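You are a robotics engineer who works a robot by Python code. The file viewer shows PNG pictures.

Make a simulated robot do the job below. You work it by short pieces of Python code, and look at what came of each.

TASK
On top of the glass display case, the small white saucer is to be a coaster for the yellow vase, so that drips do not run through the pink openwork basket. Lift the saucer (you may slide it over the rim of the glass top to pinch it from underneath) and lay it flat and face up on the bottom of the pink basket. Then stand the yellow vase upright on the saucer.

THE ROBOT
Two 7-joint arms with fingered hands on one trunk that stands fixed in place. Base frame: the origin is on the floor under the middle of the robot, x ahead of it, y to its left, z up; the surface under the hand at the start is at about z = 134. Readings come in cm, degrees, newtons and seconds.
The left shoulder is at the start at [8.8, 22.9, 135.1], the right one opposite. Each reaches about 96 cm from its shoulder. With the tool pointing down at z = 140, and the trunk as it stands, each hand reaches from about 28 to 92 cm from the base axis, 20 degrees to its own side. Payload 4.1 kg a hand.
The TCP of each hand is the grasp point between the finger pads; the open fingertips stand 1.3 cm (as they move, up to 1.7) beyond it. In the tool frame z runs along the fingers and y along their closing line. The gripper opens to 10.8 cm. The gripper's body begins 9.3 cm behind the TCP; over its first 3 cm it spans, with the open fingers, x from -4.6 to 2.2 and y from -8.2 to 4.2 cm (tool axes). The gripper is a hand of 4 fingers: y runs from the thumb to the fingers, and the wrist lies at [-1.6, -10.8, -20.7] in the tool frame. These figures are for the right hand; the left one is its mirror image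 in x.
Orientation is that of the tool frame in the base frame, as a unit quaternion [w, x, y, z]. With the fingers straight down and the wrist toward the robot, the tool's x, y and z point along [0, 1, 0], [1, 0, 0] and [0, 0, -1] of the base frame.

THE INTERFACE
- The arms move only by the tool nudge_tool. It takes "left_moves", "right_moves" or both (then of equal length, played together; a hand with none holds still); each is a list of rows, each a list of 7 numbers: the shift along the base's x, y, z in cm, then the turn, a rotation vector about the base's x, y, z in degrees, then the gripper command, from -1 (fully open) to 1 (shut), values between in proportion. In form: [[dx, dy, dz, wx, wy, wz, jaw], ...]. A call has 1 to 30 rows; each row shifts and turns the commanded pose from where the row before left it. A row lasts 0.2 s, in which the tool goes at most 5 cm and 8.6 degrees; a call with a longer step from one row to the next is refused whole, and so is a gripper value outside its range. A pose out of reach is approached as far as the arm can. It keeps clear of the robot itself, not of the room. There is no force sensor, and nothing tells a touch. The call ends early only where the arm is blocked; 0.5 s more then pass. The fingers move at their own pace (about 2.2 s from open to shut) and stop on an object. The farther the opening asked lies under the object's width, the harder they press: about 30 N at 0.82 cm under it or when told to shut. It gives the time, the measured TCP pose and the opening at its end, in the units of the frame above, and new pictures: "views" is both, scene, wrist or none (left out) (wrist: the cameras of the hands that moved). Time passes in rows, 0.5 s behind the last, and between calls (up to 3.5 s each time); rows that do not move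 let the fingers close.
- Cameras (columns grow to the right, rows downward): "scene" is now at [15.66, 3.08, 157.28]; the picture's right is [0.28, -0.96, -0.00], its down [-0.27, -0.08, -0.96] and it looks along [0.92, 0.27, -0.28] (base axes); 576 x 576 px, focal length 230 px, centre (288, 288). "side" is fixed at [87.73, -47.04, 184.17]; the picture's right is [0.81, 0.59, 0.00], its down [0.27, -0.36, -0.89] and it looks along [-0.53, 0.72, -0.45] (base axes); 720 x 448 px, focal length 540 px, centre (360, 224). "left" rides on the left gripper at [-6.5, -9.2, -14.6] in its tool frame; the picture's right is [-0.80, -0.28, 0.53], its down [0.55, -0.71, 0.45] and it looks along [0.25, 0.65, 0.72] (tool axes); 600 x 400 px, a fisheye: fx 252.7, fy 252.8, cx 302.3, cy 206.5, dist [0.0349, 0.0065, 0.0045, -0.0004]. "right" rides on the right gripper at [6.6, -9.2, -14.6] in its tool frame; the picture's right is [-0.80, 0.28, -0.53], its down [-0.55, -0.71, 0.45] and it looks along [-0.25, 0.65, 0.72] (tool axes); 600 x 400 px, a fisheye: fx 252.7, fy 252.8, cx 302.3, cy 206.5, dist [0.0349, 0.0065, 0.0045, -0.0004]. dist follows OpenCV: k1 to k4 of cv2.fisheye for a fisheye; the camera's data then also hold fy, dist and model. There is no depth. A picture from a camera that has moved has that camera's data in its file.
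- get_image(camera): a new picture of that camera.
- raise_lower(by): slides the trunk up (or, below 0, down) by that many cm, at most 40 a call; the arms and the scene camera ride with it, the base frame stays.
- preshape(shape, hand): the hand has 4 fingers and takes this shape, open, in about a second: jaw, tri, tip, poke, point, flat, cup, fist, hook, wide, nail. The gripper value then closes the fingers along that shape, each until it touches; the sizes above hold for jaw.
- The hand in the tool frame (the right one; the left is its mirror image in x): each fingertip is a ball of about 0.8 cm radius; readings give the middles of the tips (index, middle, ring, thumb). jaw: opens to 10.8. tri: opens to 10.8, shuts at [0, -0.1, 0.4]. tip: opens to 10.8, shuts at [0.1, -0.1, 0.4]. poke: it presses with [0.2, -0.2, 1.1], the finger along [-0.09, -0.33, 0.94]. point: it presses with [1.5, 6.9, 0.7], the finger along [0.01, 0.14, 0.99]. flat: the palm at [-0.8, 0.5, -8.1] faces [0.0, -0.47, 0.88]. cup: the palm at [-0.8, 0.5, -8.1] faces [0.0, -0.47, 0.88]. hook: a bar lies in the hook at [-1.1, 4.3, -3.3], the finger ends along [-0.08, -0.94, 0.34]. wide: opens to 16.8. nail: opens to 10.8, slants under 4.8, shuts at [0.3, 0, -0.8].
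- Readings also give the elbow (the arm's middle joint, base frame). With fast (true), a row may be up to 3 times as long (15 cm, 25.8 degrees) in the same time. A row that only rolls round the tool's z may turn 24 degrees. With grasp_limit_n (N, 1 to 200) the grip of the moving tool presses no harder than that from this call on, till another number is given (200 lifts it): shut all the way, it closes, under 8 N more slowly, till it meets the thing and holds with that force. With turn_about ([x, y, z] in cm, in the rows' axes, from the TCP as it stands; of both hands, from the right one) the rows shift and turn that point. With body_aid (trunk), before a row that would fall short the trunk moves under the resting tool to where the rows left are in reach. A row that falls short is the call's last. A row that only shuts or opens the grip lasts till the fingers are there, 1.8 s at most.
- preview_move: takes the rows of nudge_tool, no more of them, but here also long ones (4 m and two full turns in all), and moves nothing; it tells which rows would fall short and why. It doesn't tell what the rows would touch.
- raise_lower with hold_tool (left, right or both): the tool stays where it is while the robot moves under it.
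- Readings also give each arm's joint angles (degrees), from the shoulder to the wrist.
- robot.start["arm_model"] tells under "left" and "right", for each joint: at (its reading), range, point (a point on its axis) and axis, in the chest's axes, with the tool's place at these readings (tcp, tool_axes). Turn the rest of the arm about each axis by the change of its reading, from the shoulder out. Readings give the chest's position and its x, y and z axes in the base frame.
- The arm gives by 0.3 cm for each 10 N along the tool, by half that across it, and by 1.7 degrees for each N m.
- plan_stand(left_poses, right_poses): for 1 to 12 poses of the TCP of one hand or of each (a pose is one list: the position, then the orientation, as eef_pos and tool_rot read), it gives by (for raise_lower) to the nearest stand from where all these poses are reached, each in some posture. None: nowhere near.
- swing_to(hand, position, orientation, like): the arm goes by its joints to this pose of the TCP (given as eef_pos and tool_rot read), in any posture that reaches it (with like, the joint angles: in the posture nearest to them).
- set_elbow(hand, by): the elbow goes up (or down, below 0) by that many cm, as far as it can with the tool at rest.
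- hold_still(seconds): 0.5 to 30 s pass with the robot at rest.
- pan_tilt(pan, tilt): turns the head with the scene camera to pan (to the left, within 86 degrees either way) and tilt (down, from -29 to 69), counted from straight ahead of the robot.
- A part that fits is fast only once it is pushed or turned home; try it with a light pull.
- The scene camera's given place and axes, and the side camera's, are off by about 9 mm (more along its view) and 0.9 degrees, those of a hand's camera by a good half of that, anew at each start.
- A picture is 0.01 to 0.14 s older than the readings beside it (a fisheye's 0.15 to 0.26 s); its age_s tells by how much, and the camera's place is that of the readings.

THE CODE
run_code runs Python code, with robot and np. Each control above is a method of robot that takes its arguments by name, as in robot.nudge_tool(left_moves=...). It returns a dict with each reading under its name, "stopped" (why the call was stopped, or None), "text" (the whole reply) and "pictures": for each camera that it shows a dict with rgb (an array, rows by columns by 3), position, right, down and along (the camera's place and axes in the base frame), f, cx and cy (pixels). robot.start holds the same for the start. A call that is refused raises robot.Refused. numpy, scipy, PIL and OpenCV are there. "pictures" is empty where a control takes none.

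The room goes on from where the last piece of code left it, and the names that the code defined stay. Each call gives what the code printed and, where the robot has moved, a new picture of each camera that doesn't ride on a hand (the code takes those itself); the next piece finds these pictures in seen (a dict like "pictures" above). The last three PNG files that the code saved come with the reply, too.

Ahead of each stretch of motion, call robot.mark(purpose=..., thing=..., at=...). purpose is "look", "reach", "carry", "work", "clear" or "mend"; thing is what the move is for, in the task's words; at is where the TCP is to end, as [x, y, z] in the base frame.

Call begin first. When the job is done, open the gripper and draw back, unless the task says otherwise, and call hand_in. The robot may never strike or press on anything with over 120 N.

Request:
begin()

```text
The code runs in /workdir/runs/start0.
t: 0.0
left_eef_pos: [53.01, 40.44, 166.55]
left_tool_rot: [0.0, 0.706, 0.708, -0.001]
left_opening: 10.75
left_shape: jaw
left_fingertips: [[-0.91, 6.13, 0.41], [0.92, 6.06, 0.36], [2.8, 6.21, -0.01], [0.68, -6.11, 0.13]]
left_joint angles: [124.3, 76.1, -55.4, 76.1, 94.1, -115.4, 31.1]
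left_elbow: [26.07, 48.63, 157.33]
right_eef_pos: [54.24, -14.72, 162.15]
right_tool_rot: [0.0, 0.707, 0.707, 0.0]
right_opening: 10.76
right_shape: jaw
right_fingertips: [[0.82, 6.01, 0.35], [-1.01, 6.2, 0.38], [-2.76, 6.23, -0.02], [-0.69, -6.06, 0.22]]
right_joint angles: [143.4, 63.2, -85.9, 92.0, 110.4, -94.2, 59.9]
right_elbow: [25.3, -40.31, 165.17]
trunk travel left (down, up): [-82.5, 11.5]
chest position: [0.37, 0.12, 131.86]
chest axes: [[1.0, 0.0004, -0.0033], [-0.0004, 1.0, -0.0008], [0.0033, 0.0008, 1.0]]
head pan, tilt: [16.2, 15.8]
at 0 s; pictures: scene, side
```

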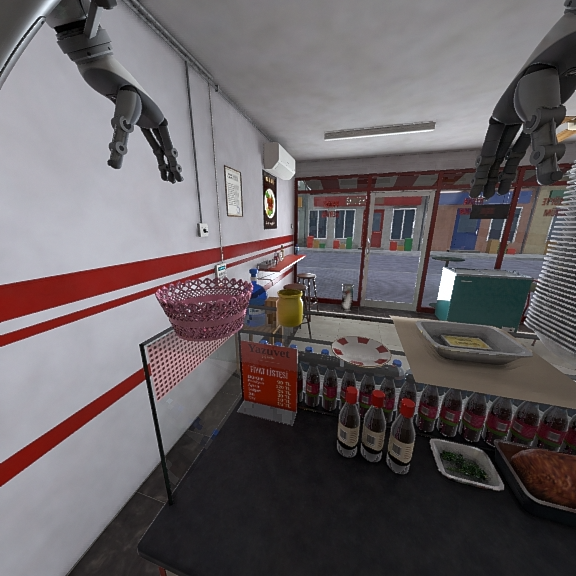

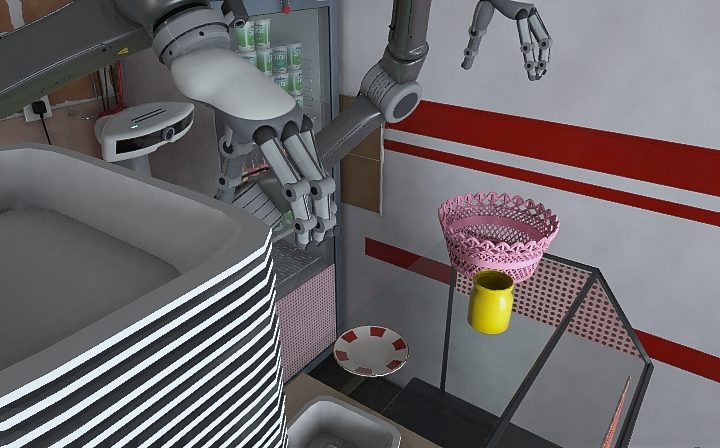

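```python
from PIL import Image
import cv2, json
print(robot.start.keys())
for k,v in robot.start.items():
    if k not in('pictures','text'): print(k,v)
P={}
for c in ['scene','side','left','right']:
    r=robot.get_image(camera=c)
    P[c]=r['pictures'][c]
    print(c,{k:v for k,v in P[c].items() if k!='rgb'})
def crop(p,box,s,name):
    im=Image.fromarray(p['rgb']).crop(box)
    im=im.resize((im.width*s,im.height*s),Image.LANCZOS); im.save(name)
crop(P['scene'],(130,250,430,430),4,'a.png')
crop(P['side'],(300,170,660,448),3,'b.png')
Image.fromarray(np.vstack([P['left']['rgb'],P['right']['rgb']])).resize((1200,1600),Image.LANCZOS).save('c.png')
```

```text
dict_keys(['stopped', 'text', 't', 'left_eef_pos', 'left_tool_rot', 'left_opening', 'left_shape', 'left_fingertips', 'left_joint angles', 'left_elbow', 'right_eef_pos', 'right_tool_rot', 'right_opening', 'right_shape', 'right_fingertips', 'right_joint angles', 'right_elbow', 'trunk travel left (down, up)', 'chest position', 'chest axes', 'head pan, tilt', 'pictures', 'arm_model'])
stopped None
t 0.0
left_eef_pos [53.01, 40.44, 166.55]
left_tool_rot [0.0, 0.706, 0.708, -0.001]
left_opening 10.75
left_shape jaw
left_fingertips [[-0.91, 6.13, 0.41], [0.92, 6.06, 0.36], [2.8, 6.21, -0.01], [0.68, -6.11, 0.13]]
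left_joint angles [124.3, 76.1, -55.4, 76.1, 94.1, -115.4, 31.1]
left_elbow [26.07, 48.63, 157.33]
right_eef_pos [54.24, -14.72, 162.15]
right_tool_rot [0.0, 0.707, 0.707, 0.0]
right_opening 10.76
right_shape jaw
right_fingertips [[0.82, 6.01, 0.35], [-1.01, 6.2, 0.38], [-2.76, 6.23, -0.02], [-0.69, -6.06, 0.22]]
right_joint angles [143.4, 63.2, -85.9, 92.0, 110.4, -94.2, 59.9]
right_elbow [25.3, -40.31, 165.17]
trunk travel left (down, up) [-82.5, 11.5]
chest position [0.37, 0.12, 131.86]
chest axes [[1.0, 0.0004, -0.0033], [-0.0004, 1.0, -0.0008], [0.0033, 0.0008, 1.0]]
head pan, tilt [16.2, 15.8]
arm_model {'left': {'at': [124.27, 76.12, -55.41, 76.06, 94.1, -115.41, 31.12], 'range': [[-66.0, 170.0], [-23.0, 147.0], [-147.0, 147.0], [2.0, 144.0], [-164.0, 164.0], [-115.0, 115.0], [-172.0, 172.0]], 'point': [[6.56, 16.46, 0.07], [8.35, 22.81, 3.32], [13.23, 31.22, 9.44], [25.43, 48.75, 25.94], [30.29, 46.57, 35.59], [40.94, 41.68, 55.81], [44.27, 41.68, 51.44]], 'axis': [[0.001, -0.9551, -0.2963], [-0.5657, -0.2448, 0.7874], [-0.4247, -0.7321, -0.5327], [0.867, -0.1594, -0.4721], [-0.3553, 0.4665, -0.81], [-0.4104, -0.8564, -0.3132], [-0.6061, -0.0005, 0.7954]], 'slides': [False, False, False, False, False, False, False], 'tcp': [51.87, 40.07, 35.18], 'tool_axes': [[-0.0008, 1.0, 0.0], [1.0, 0.0008, 0.0054], [0.0054, 0.0, -1.0]]}, 'right': {'at': [143.41, 63.21, -85.88, 91.99, 110.38, -94.16, 59.89], 'range': [[-66.0, 170.0], [-23.0, 147.0], [-147.0, 147.0], [2.0, 144.0], [-164.0, 164.0], [-115.0, 115.0], [-172.0, 172.0]], 'point': [[6.56, -16.67, 0.04], [7.85, -22.87, 3.78], [12.57, -28.88, 12.36], [24.76, -40.25, 33.58], [29.84, -32.7, 39.81], [42.28, -16.62, 51.36], [45.61, -16.62, 46.99]], 'axis': [[-0.001, -0.9556, 0.2948], [0.8048, -0.1757, -0.5669], [0.4114, -0.5233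, 0.7463], [-0.8335, 0.1153, 0.5404], [0.3543, 0.862, 0.3626], [0.6877, -0.5029, 0.5237], [0.6063, 0.0011, -0.7952]], 'slides': [False, False, False, False, False, False, False], 'tcp': [53.22, -14.97, 30.73], 'tool_axes': [[0.0005, 1.0, 0.0017], [1.0, -0.0005, 0.0057], [0.0057, 0.0017, -1.0]]}}
scene {'position': array([ 15.66,   3.08, 157.28]), 'right': array([ 2.801e-01, -9.600e-01, -2.000e-04]), 'down': array([-0.265 , -0.0772, -0.9611]), 'along': array([ 0.9226,  0.2693, -0.276 ]), 'f': 229.8, 'cx': 288.0, 'cy': 288.0, 'age_s': 0.1}
side {'position': array([ 87.73, -47.04, 184.17]), 'right': array([0.8073, 0.5901, 0.    ]), 'down': array([ 0.2655, -0.3632, -0.8931]), 'along': array([-0.527 ,  0.721 , -0.4499]), 'f': 540.0, 'cx': 360.0, 'cy': 224.0, 'age_s': 0.101}
left {'position': array([ 43.78,  33.99, 181.1 ]), 'right': array([-0.2825, -0.7995, -0.5301]), 'down': array([-0.7073,  0.5468, -0.4478]), 'along': array([ 0.648 ,  0.2485, -0.72  ]), 'f': 252.7, 'cx': 302.3, 'cy': 206.5, 'fy': 252.8, 'dist': array([ 0.0349,  0.0065,  0.0045, -0.0004]), 'model': 'fisheye', 'age_s': 0.189}
right {'position': array([ 45.22,  -8.17, 176.9 ]), 'right': array([ 0.2835, -0.7976,  0.5324]), 'down': array([-0.7062, -0.5492, -0.4468]), 'along': array([ 0.6488, -0.2492, -0.719 ]), 'f': 252.7, 'cx': 302.3, 'cy': 206.5, 'fy': 252.8, 'dist': array([ 0.0349,  0.0065,  0.0045, -0.0004]), 'model': 'fisheye', 'age_s': 0.176}
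at 0 s; pictures: a.png, b.png, c.png
```

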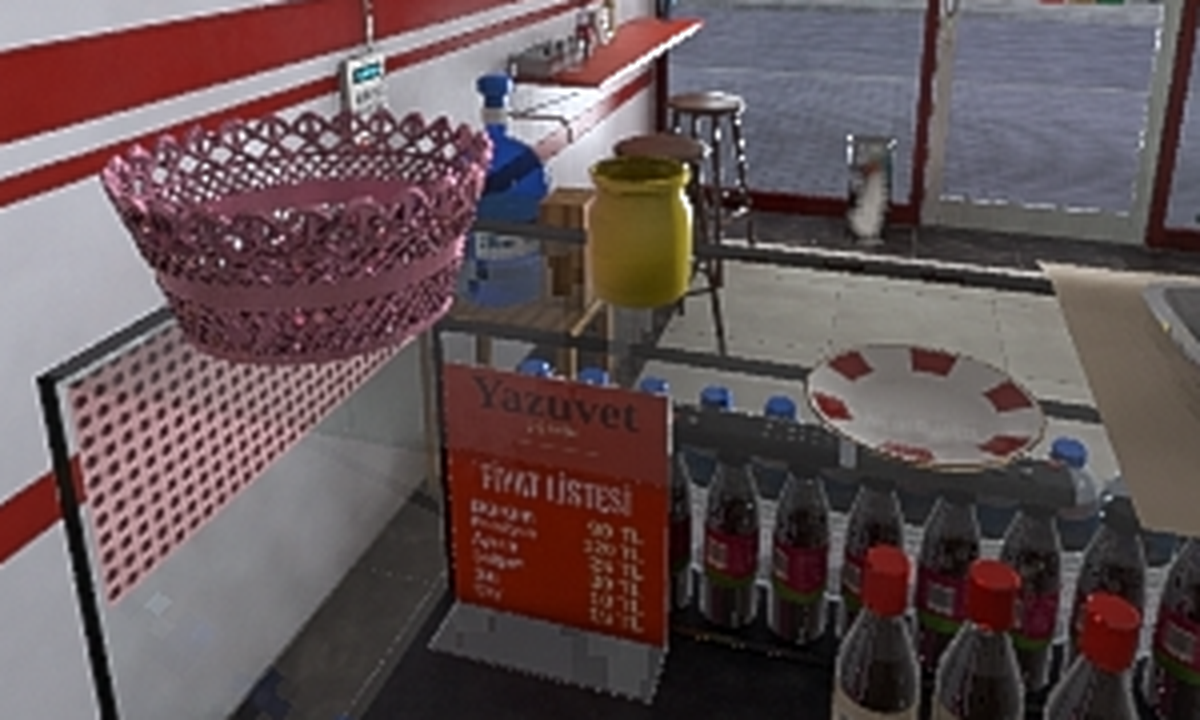

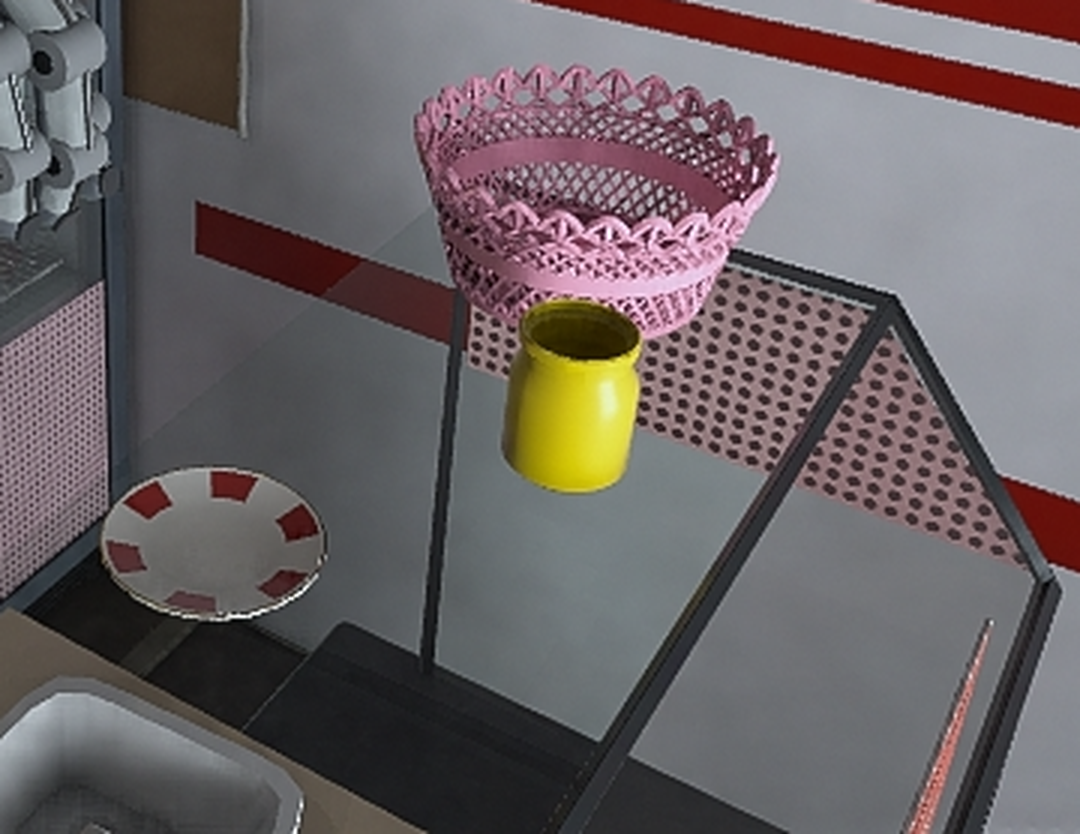

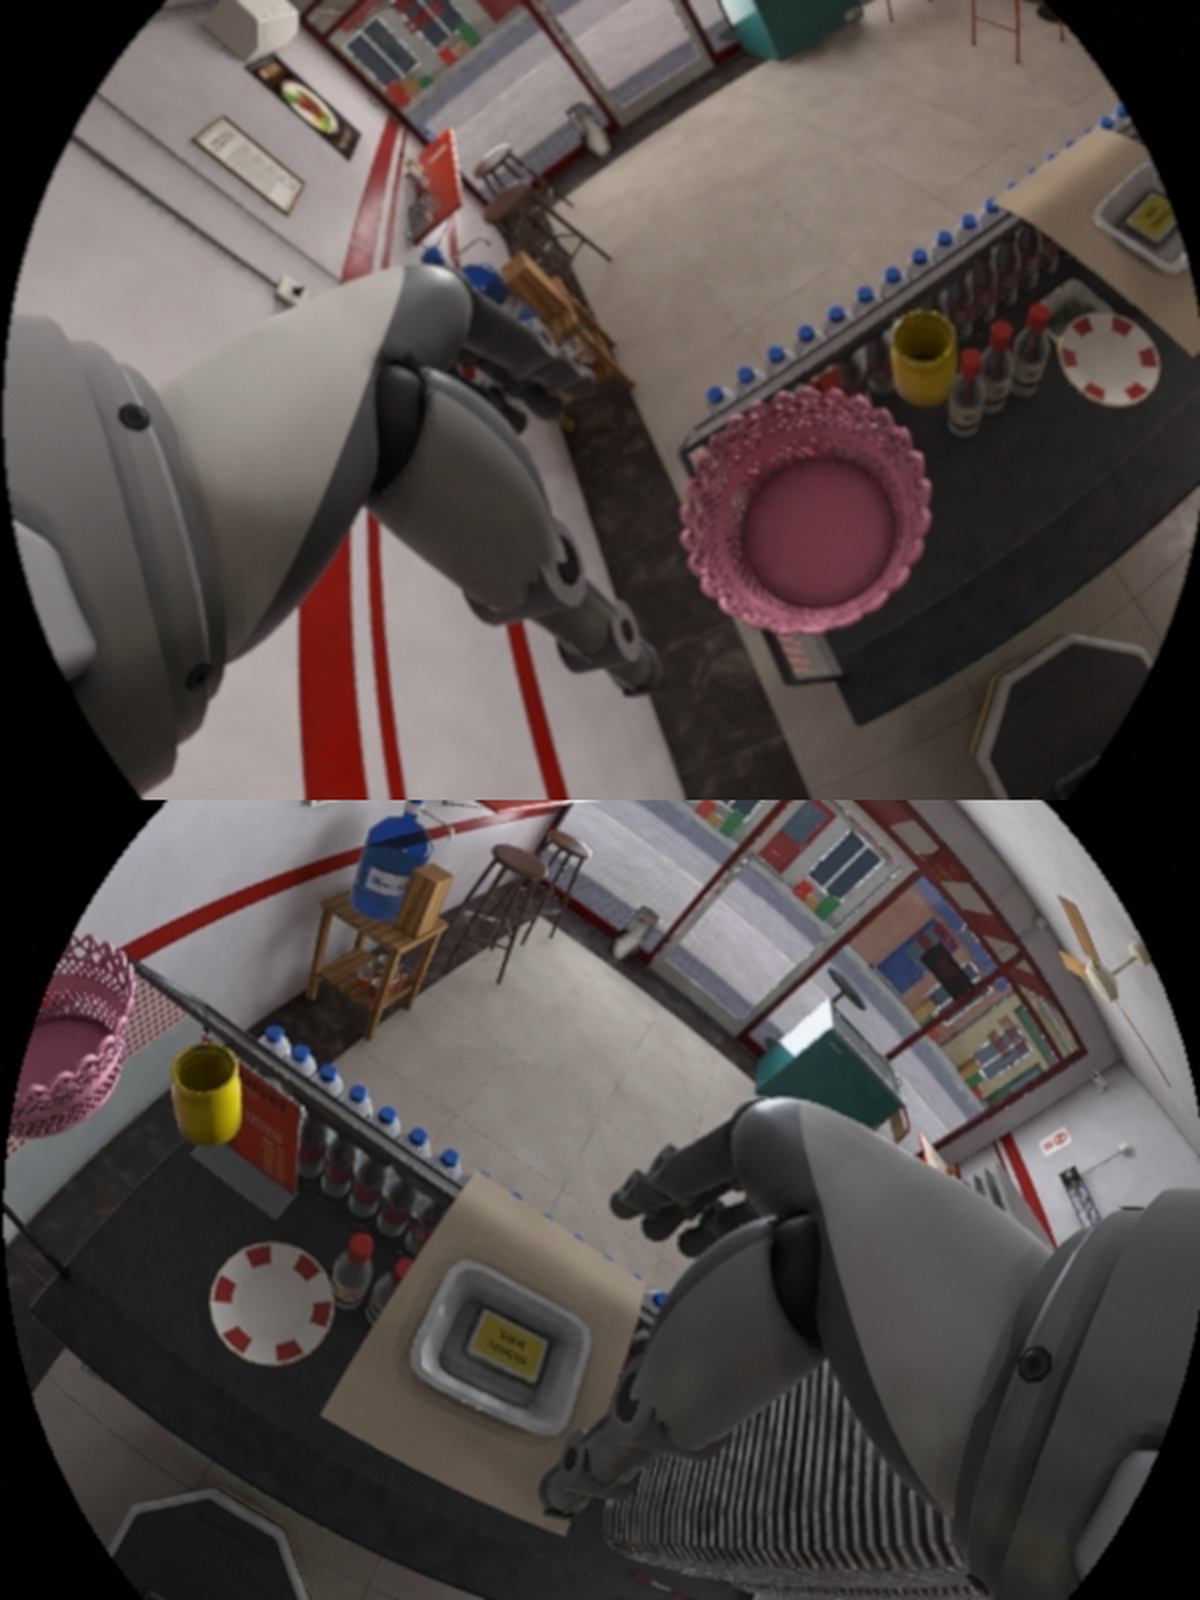

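```python
from scipy.spatial.transform import Rotation as Rot
from scipy.optimize import least_squares
from PIL import ImageDraw
def ray(p,u,v):
    x=(u-p['cx'])/p['f']; y=(v-p['cy'])/p.get('fy',p['f'])
    if p.get('model')=='fisheye':
        td=np.hypot(x,y); k=p['dist']; t=td
        for _ in range(20):
            t=td/(1+k[0]*t**2+k[1]*t**4+k[2]*t**6+k[3]*t**8)
        d=np.array([np.sin(t)*x/td,np.sin(t)*y/td,np.cos(t)])
    else:
        d=np.array([x,y,1.]); d/=np.linalg.norm(d)
    return d[0]*p['right']+d[1]*p['down']+d[2]*p['along']
def proj(p,X):
    X=np.atleast_2d(X)-p['position']
    x=X@p['right'];y=X@p['down'];z=X@p['along']
    if p.get('model')=='fisheye':
        r=np.hypot(x,y); t=np.arctan2(r,z); k=p['dist']
        td=t*(1+k[0]*t**2+k[1]*t**4+k[2]*t**6+k[3]*t**8)
        return np.c_[p['cx']+p['f']*td*x/r,p['cy']+p['fy']*td*y/r]
    return np.c_[p['cx']+p['f']*x/z,p['cy']+p['f']*y/z]
def onz(p,u,v,z):
    d=ray(p,u,v); return p['position']+d*(z-p['position'][2])/d[2]
def tri(obs):
    A=np.zeros((3,3));b=np.zeros(3)
    for p,u,v in obs:
        d=ray(p,u,v);M=np.eye(3)-np.outer(d,d);A+=M;b+=M@p['position']
    X=np.linalg.solve(A,b)
    return X,[np.round(proj(p,X)[0]-[u,v],1) for p,u,v in obs]
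def gcrop(p,box,s,step=10,pts=None,gamma=1.0):
    a=p['rgb']
    if gamma!=1: a=(255*(a/255.)**gamma).astype(np.uint8)
    im=Image.fromarray(a).crop(box)
    im=im.resize((im.width*s,im.height*s),Image.BICUBIC)
    d=ImageDraw.Draw(im)
    for u in range((box[0]//step+1)*step,box[2],step):
        x=(u-box[0]+.5)*s; d.line([x,0,x,6],fill=(0,255,0)); d.text((x-8,7),str(u),fill=(0,255,0))
    for v in range((box[1]//step+1)*step,box[3],step):
        y=(v-box[1]+.5)*s; d.line([0,y,6,y],fill=(0,255,0)); d.text((8,y-5),str(v),fill=(0,255,0))
    if pts is not None:
        for u,v in pts:
            x=(u-box[0]+.5)*s;y=(v-box[1]+.5)*s
            d.ellipse([x-1.5,y-1.5,x+1.5,y+1.5],fill=(0,255,255))
    return im
def mosaic(ims,name,cols=2):
    w=max(i.width for i in ims);h=max(i.height for i in ims)
    rows=(len(ims)+cols-1)//cols
    M=Image.new('RGB',(w*cols,h*rows))
    for k,i in enumerate(ims): M.paste(i,((k%cols)*w,(k//cols)*h))
    M.save(name)
mosaic([gcrop(P['scene'],(320,320,405,385),8),gcrop(P['side'],(328,318,413,383),8),gcrop(P['left'],(515,145,600,215),8),gcrop(P['right'],(95,215,180,290),8)],'a.png')
print(tri([(P['scene'],361,351),(P['side'],371,351),(P['left'],554,179),(P['right'],135,251)]))
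print(tri([(P['scene'],290,293),(P['side'],493.5,280),(P['left'],462,169),(P['right'],103,134)]))
```

```text
(array([ 55.0172676 ,   0.97224671, 134.76438553]), [array([-1.5, -0.7]), array([3. , 4.2]), array([ 4.3, -0.7]), array([-2.3, -1.2])])
(array([ 65.16915966,  17.05884677, 141.55207749]), [array([-0.1, -1.1]), array([3.5, 5.4]), array([ 3.9, -0.9]), array([-4.7, -2. ])])
at 0 s; pictures: a.png
```

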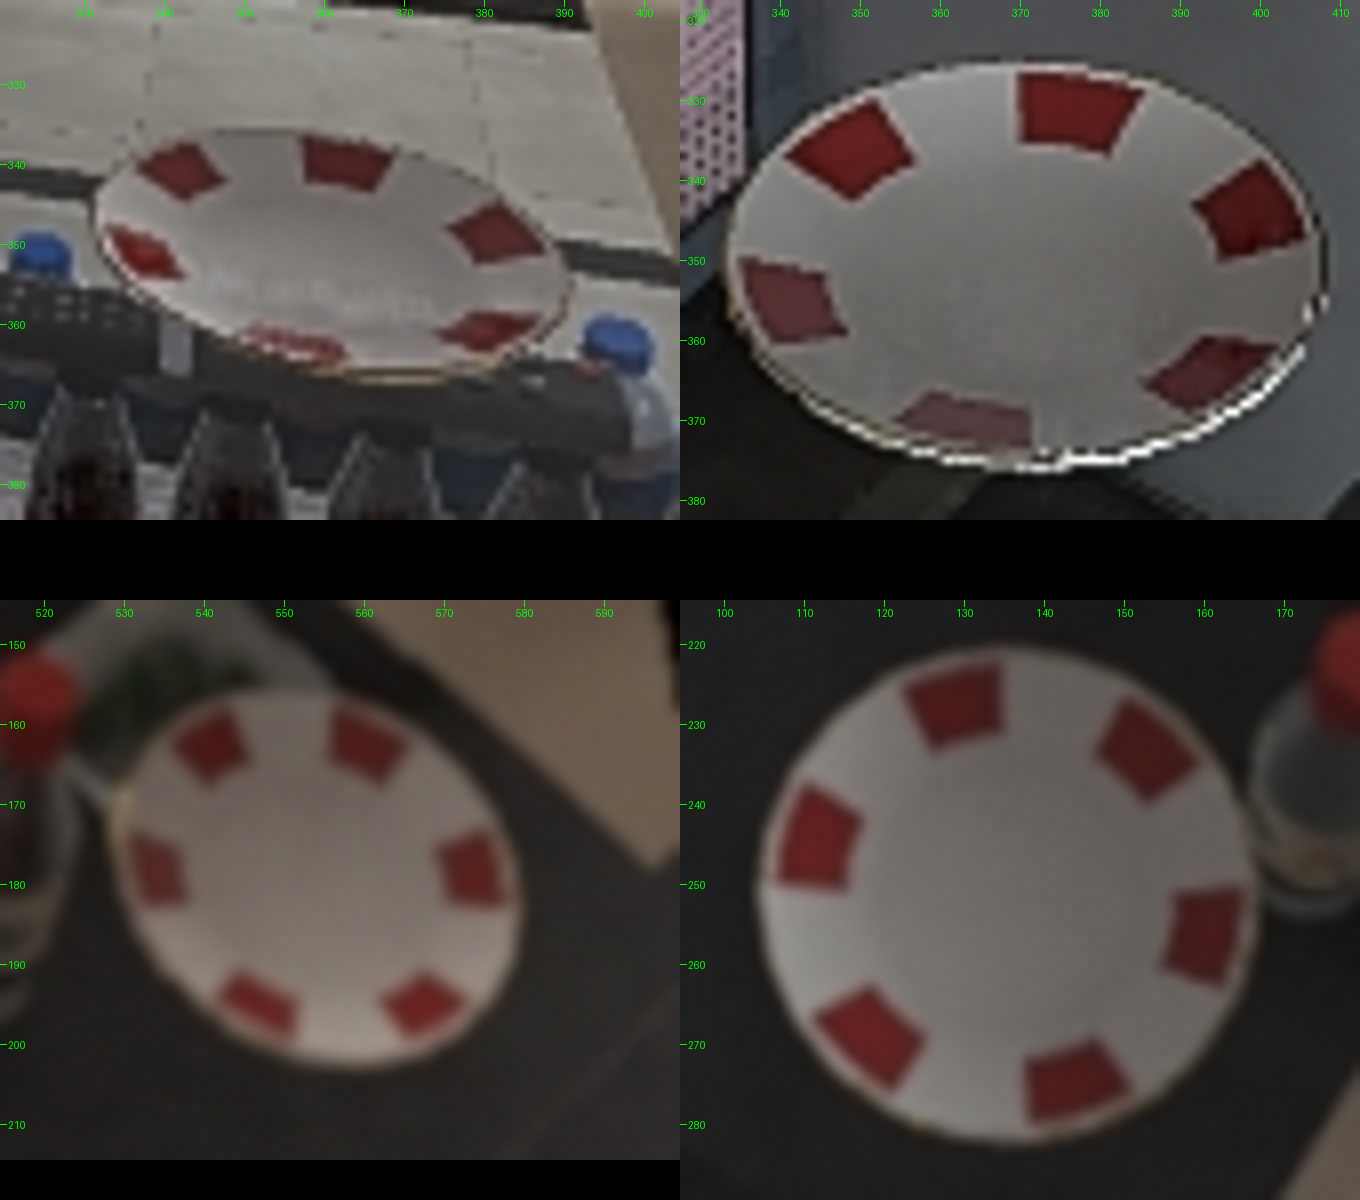

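```python
mosaic([gcrop(P['scene'],(145,270,265,350),6),gcrop(P['side'],(432,185,565,290),6),gcrop(P['left'],(335,185,470,325),5),gcrop(P['right'],(0,60,100,180),6)],'a.png')
mosaic([gcrop(P['scene'],(265,280,315,335),10),gcrop(P['side'],(460,262,525,340),8),gcrop(P['left'],(435,148,490,208),10),gcrop(P['right'],(75,115,130,180),10)],'b.png')
```

```text
at 0 s; pictures: a.png, b.png
```

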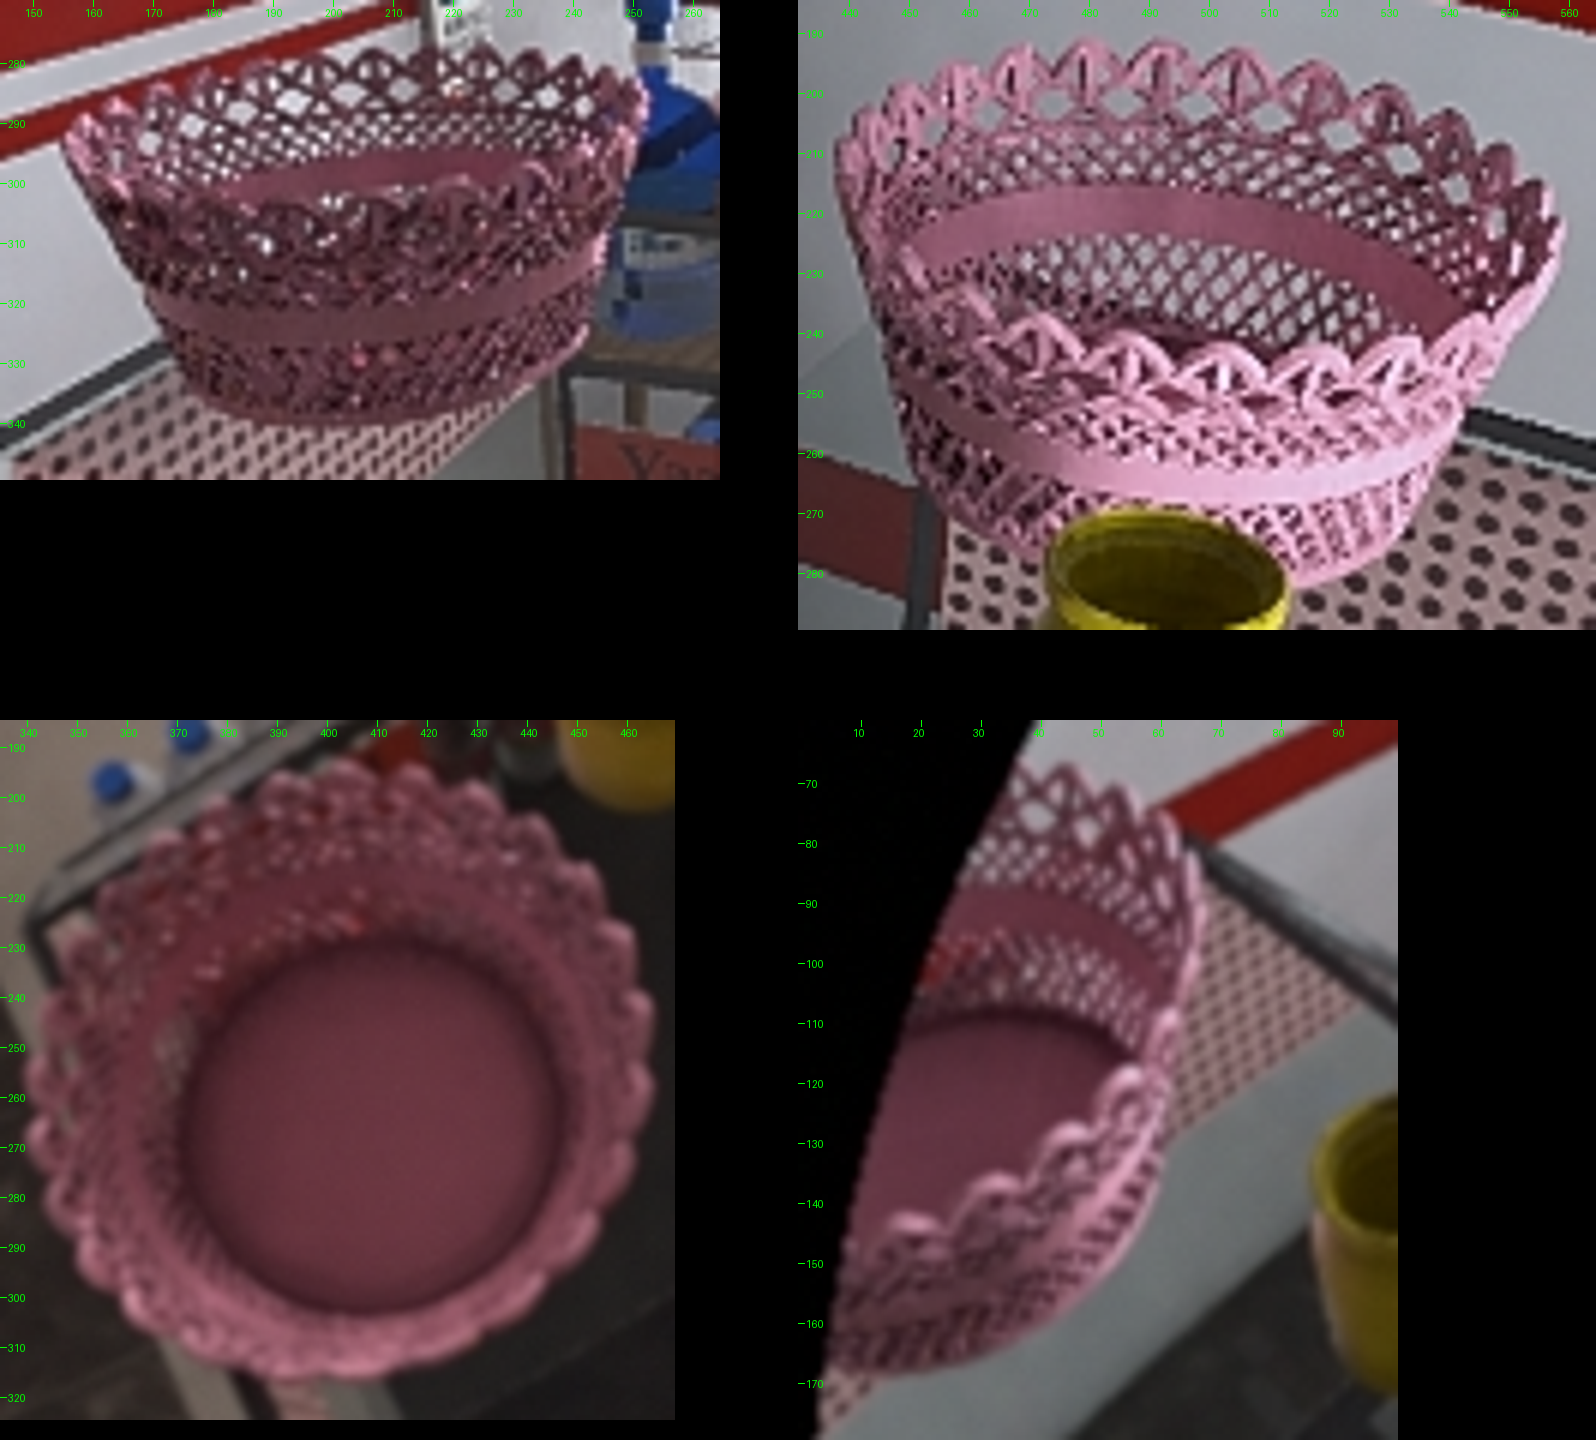

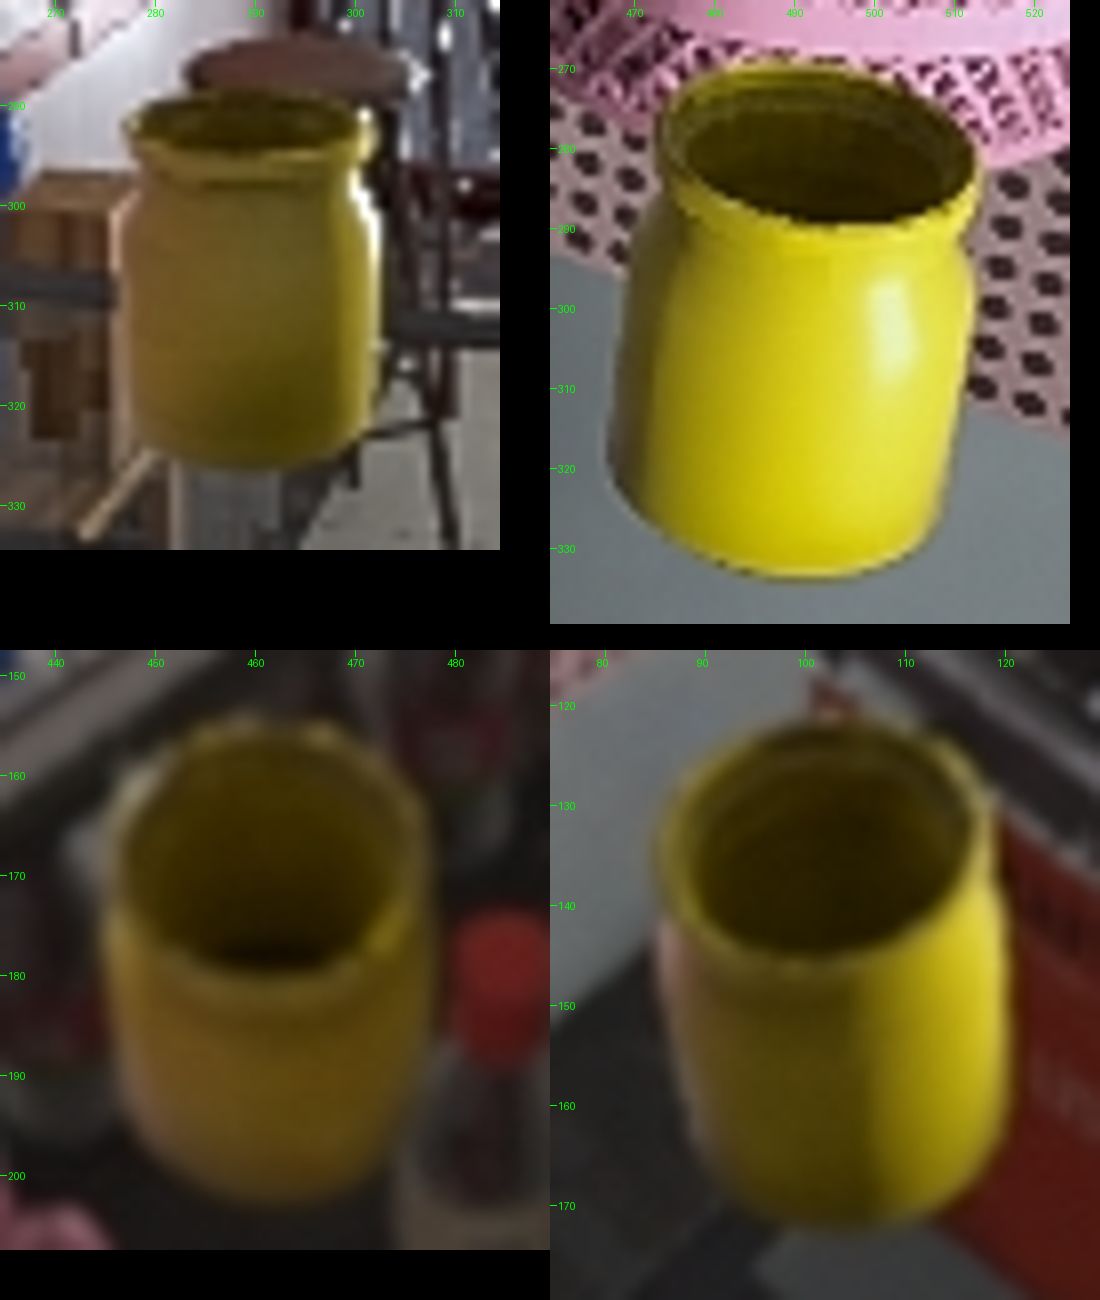

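```python
def Rq(q): return Rot.from_quat([q[1],q[2],q[3],q[0]])
S=robot.start
tips={}
for h in['left','right']:
    R=Rq(S[h+'_tool_rot']); tips[h]=np.array(S[h+'_eef_pos'])+R.apply(S[h+'_fingertips'])
allt=np.vstack([tips['left'],tips['right']])
print(allt)
for c in P: print(c,np.round(proj(P[c],allt),1).tolist())
mosaic([gcrop(P['scene'],(95,115,195,195),7,pts=proj(P['scene'],allt)),gcrop(P['scene'],(465,125,576,205),7,pts=proj(P['scene'],allt)),gcrop(P['side'],(200,150,350,260),5,pts=proj(P['side'],allt)),gcrop(P['side'],(450,10,560,95),7,pts=proj(P['side'],allt))],'a.png')
mosaic([gcrop(P['scene'],(380,305,576,420),4),gcrop(P['side'],(270,360,450,448),4),gcrop(P['left'],(480,55,600,190),4),gcrop(P['right'],(150,175,340,380),4)],'b.png')
mosaic([gcrop(P['right'],(260,160,380,240),6,pts=proj(P['right'],allt),gamma=.7),gcrop(P['right'],(255,280,375,370),6,pts=proj(P['right'],allt),gamma=.7),gcrop(P['left'],(220,140,330,225),6,pts=proj(P['left'],allt),gamma=.7),gcrop(P['left'],(235,270,345,360),6,pts=proj(P['left'],allt),gamma=.7)],'c.png')
```

```text
[[ 59.14196541  39.54675851 166.13260345]
 [ 59.06685776  41.37662223 166.18011777]
 [ 59.2120595   43.25756108 166.54724921]
 [ 46.89792265  41.10253433 166.42769416]
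 [ 60.25       -13.9        161.8       ]
 [ 60.44       -15.73       161.77      ]
 [ 60.47       -17.48       162.17      ]
 [ 48.18       -15.41       161.93      ]]
scene [[177.5, 177.5], [170.0, 177.6], [162.9, 176.3], [113.4, 162.2], [475.3, 191.4], [488.9, 191.3], [503.3, 188.0], [548.0, 175.1]]
side [[536.7, 79.4], [540.3, 77.1], [545.6, 73.0], [470.5, 67.3], [330.7, 231.2], [319.2, 239.9], [305.9, 243.8], [226.5, 202.6]]
left [[292.6, 193.7], [276.4, 205.5], [257.8, 213.9], [321.8, 339.6], [612.4, 0.1], [615.8, -3.4], [620.2, -8.9], [697.0, 30.8]]
right [[-33.2, -56.6], [-38.2, -59.1], [-41.8, -64.4], [-141.2, -29.0], [311.4, 198.2], [327.8, 208.3], [345.2, 216.7], [280.8, 342.8]]
at 0 s; pictures: a.png, b.png, c.png
```

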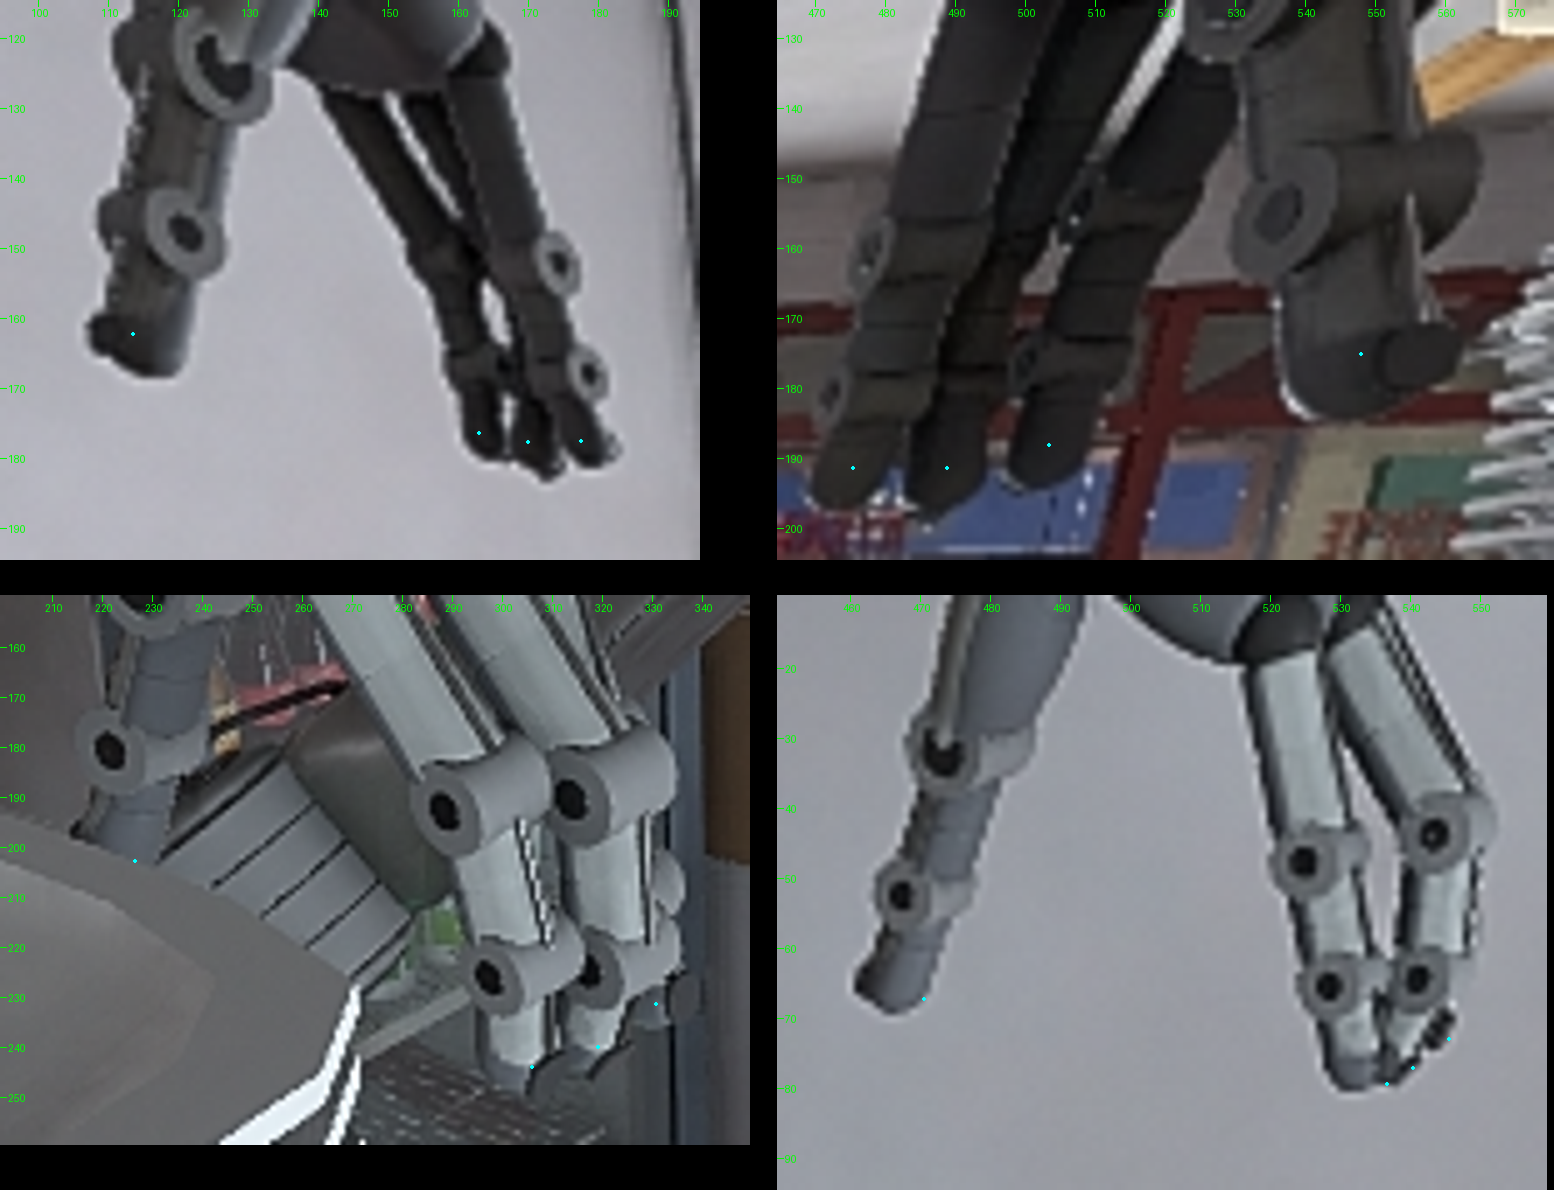

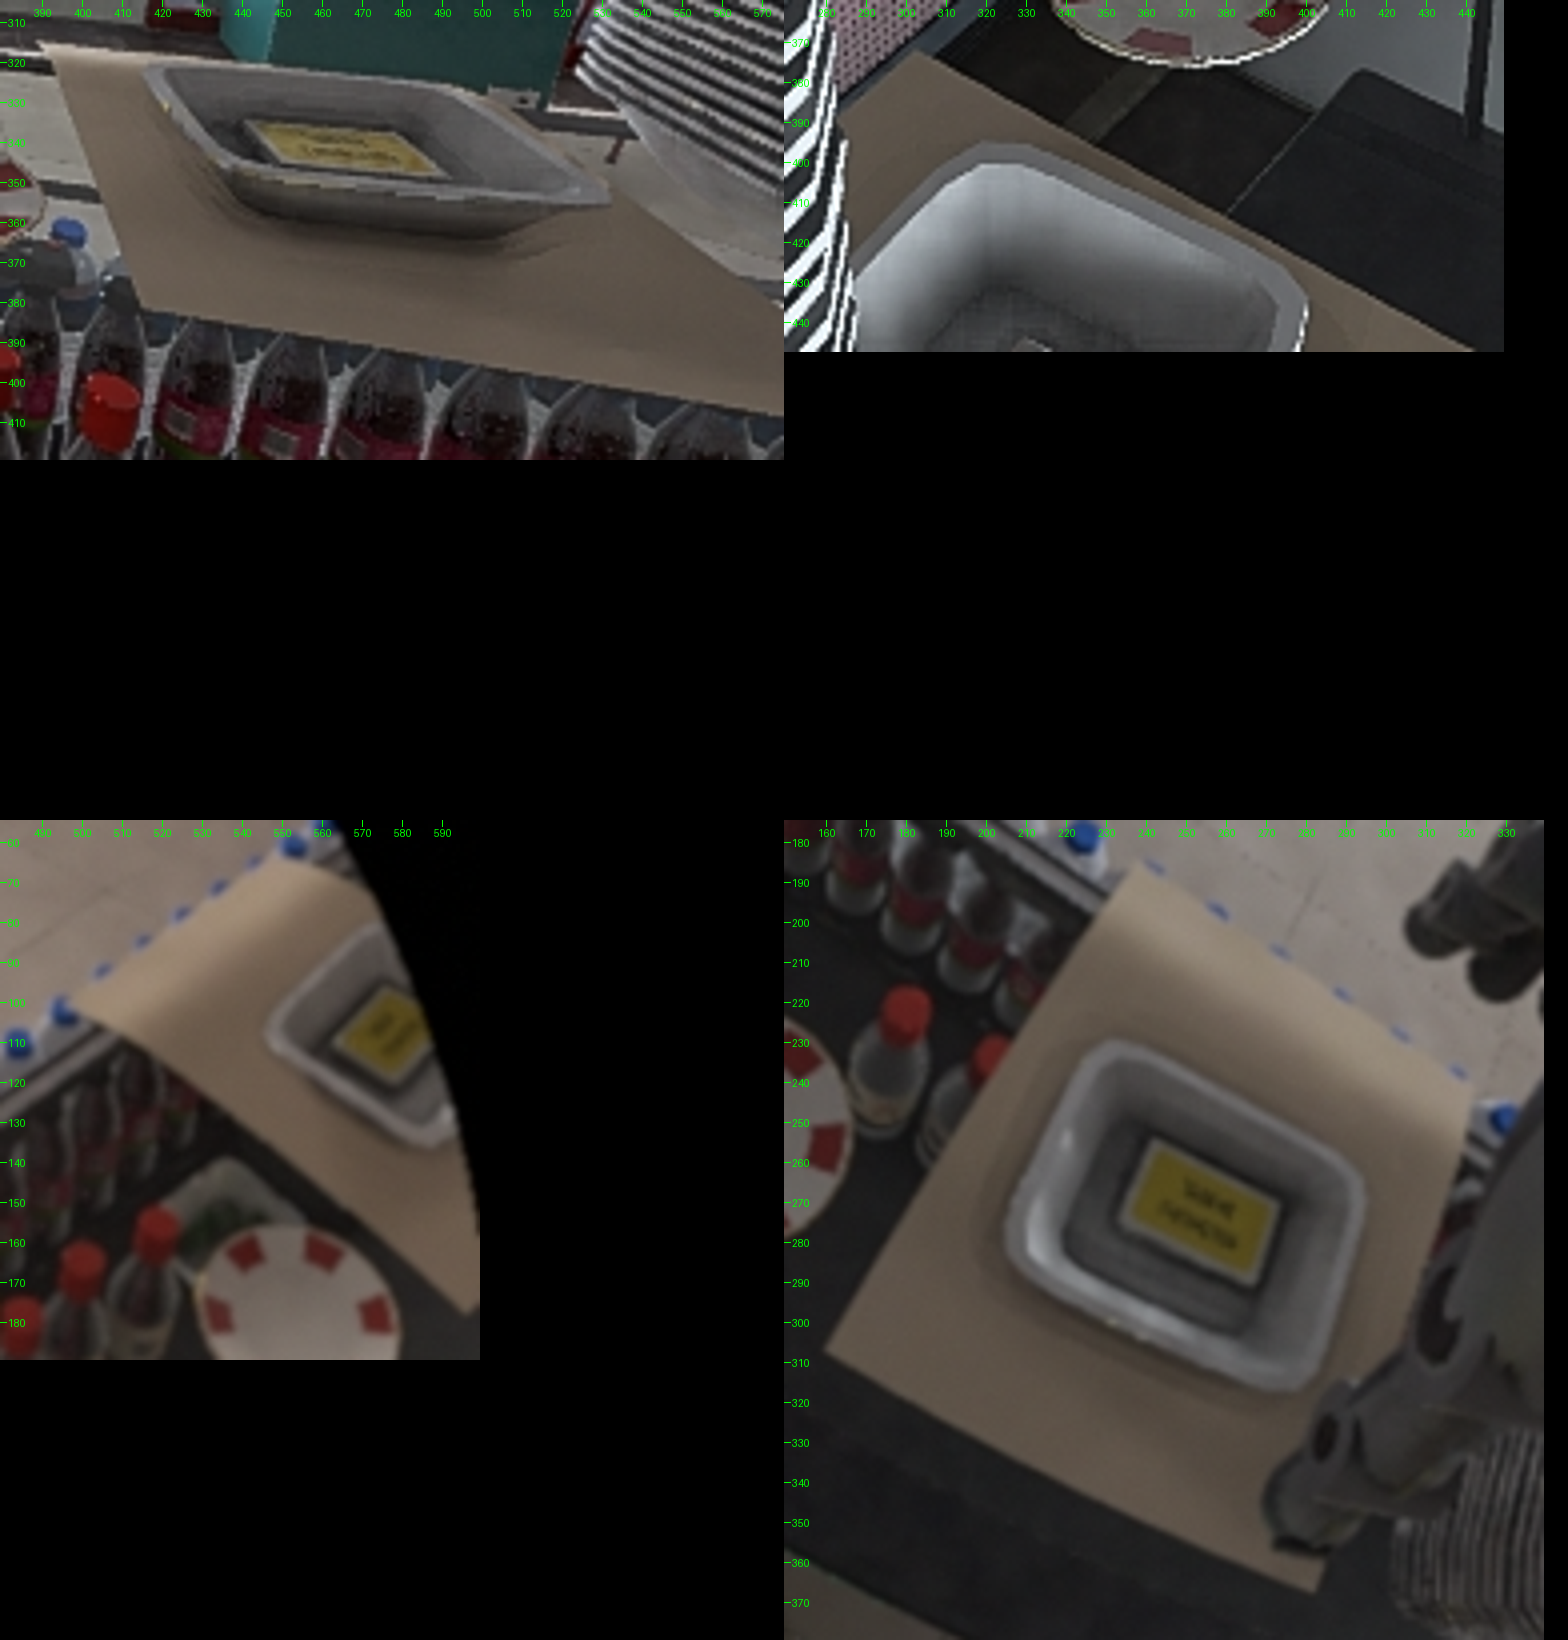

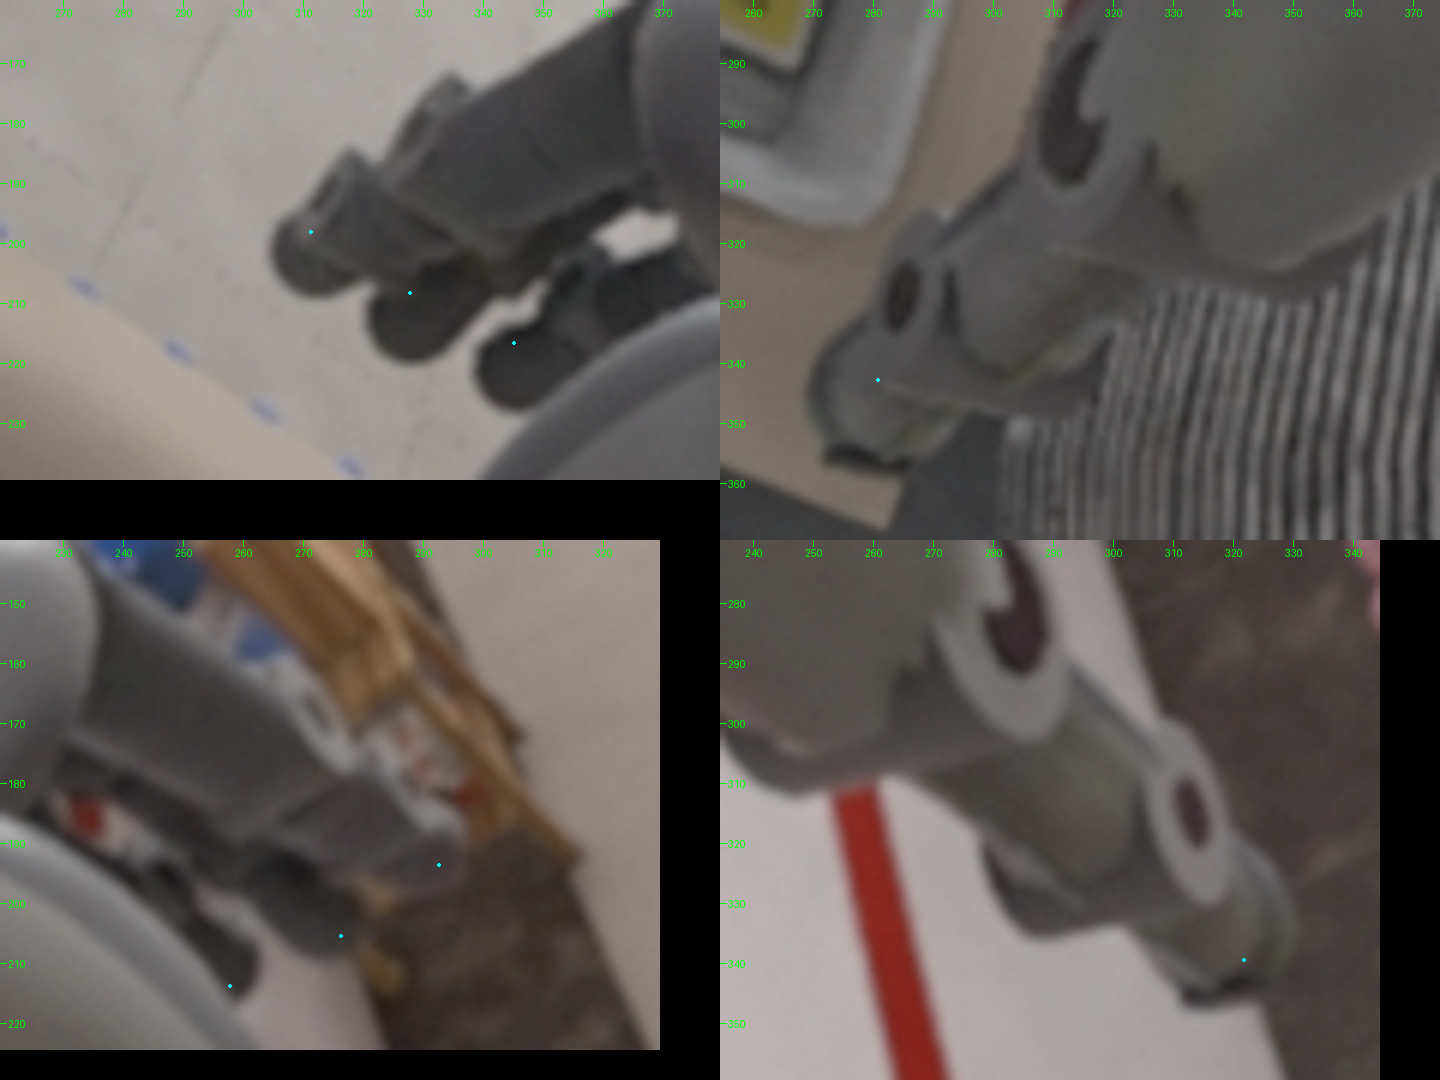

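```python
from scipy import ndimage as ndi
def patch_c(p,guess,rad=9):
    a=p['rgb'].astype(float); out=[]
    red=(a[...,0]-a[...,1])/(a.sum(2)+30)
    for u,v in guess:
        u0,v0=int(round(u)),int(round(v))
        w=red[v0-rad:v0+rad+1,u0-rad:u0+rad+1]
        th=0.5*(w[rad-1:rad+2,rad-1:rad+2].mean()+np.percentile(w,20))
        lab,n=ndi.label(w>th); m=lab==lab[rad,rad]
        yy,xx=np.nonzero(m); out.append((xx.mean()+u0-rad,yy.mean()+v0-rad))
    return np.array(out)
G={'scene':[(342,341),(363,339.5),(381.5,349),(380.5,361),(356,362),(338,351)],
'side':[(348.5,336),(377,331.5),(399,344),(393.5,364),(363,370),(341,355)],
'left':[(541,162.5),(560,162.5),(573.5,178),(567.5,195),(547,195),(534,178)],
'right':[(129,227.5),(152.5,233),(160,256.5),(143.5,275),(118,269),(111.5,244.5)]}
PC={}
for c in G:
    pc=patch_c(P[c],G[c]); X=np.array([onz(P[c],u,v,134.6) for u,v in pc]); m=X.mean(0)
    ang=np.degrees(np.arctan2(X[:,1]-m[1],X[:,0]-m[0]))%360
    print(c,np.round(pc,1).tolist(),np.round(m,2),np.round(ang),np.round(np.linalg.norm(X-m,axis=1),2))
    PC[c]=pc[np.argsort((ang+0)%360)]
```

```text
scene [[342.1, 340.9], [362.6, 340.0], [381.6, 348.9], [380.5, 360.9], [356.5, 363.2], [337.7, 351.5]] [ 55.32   0.89 134.6 ] [ 52. 352. 293. 233. 173. 112.] [4.26 4.18 4.21 4.19 4.38 4.18]
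side [[349.4, 336.4], [376.8, 331.3], [399.0, 344.2], [393.6, 363.9], [363.7, 370.2], [341.3, 355.4]] [ 53.87   1.79 134.6 ] [172. 113.  53. 353. 293. 232.] [4.21 4.21 4.21 4.2  4.25 4.22]
left [[541.0, 162.9], [560.1, 162.6], [573.7, 178.6], [567.5, 195.3], [547.1, 195.1], [534.3, 178.6]] [ 55.59   1.56 134.6 ] [352. 292. 231. 172. 112.  52.] [4.17 4.16 4.15 4.17 4.13 4.14]
right [[129.2, 227.6], [152.6, 233.4], [160.0, 256.3], [143.6, 275.0], [118.5, 269.0], [111.8, 244.6]] [ 55.24   0.52 134.6 ] [ 52. 352. 291. 231. 171. 111.] [4.13 4.15 4.11 4.16 4.13 4.12]
at 0 s; pictures: none, as the robot has not moved
```

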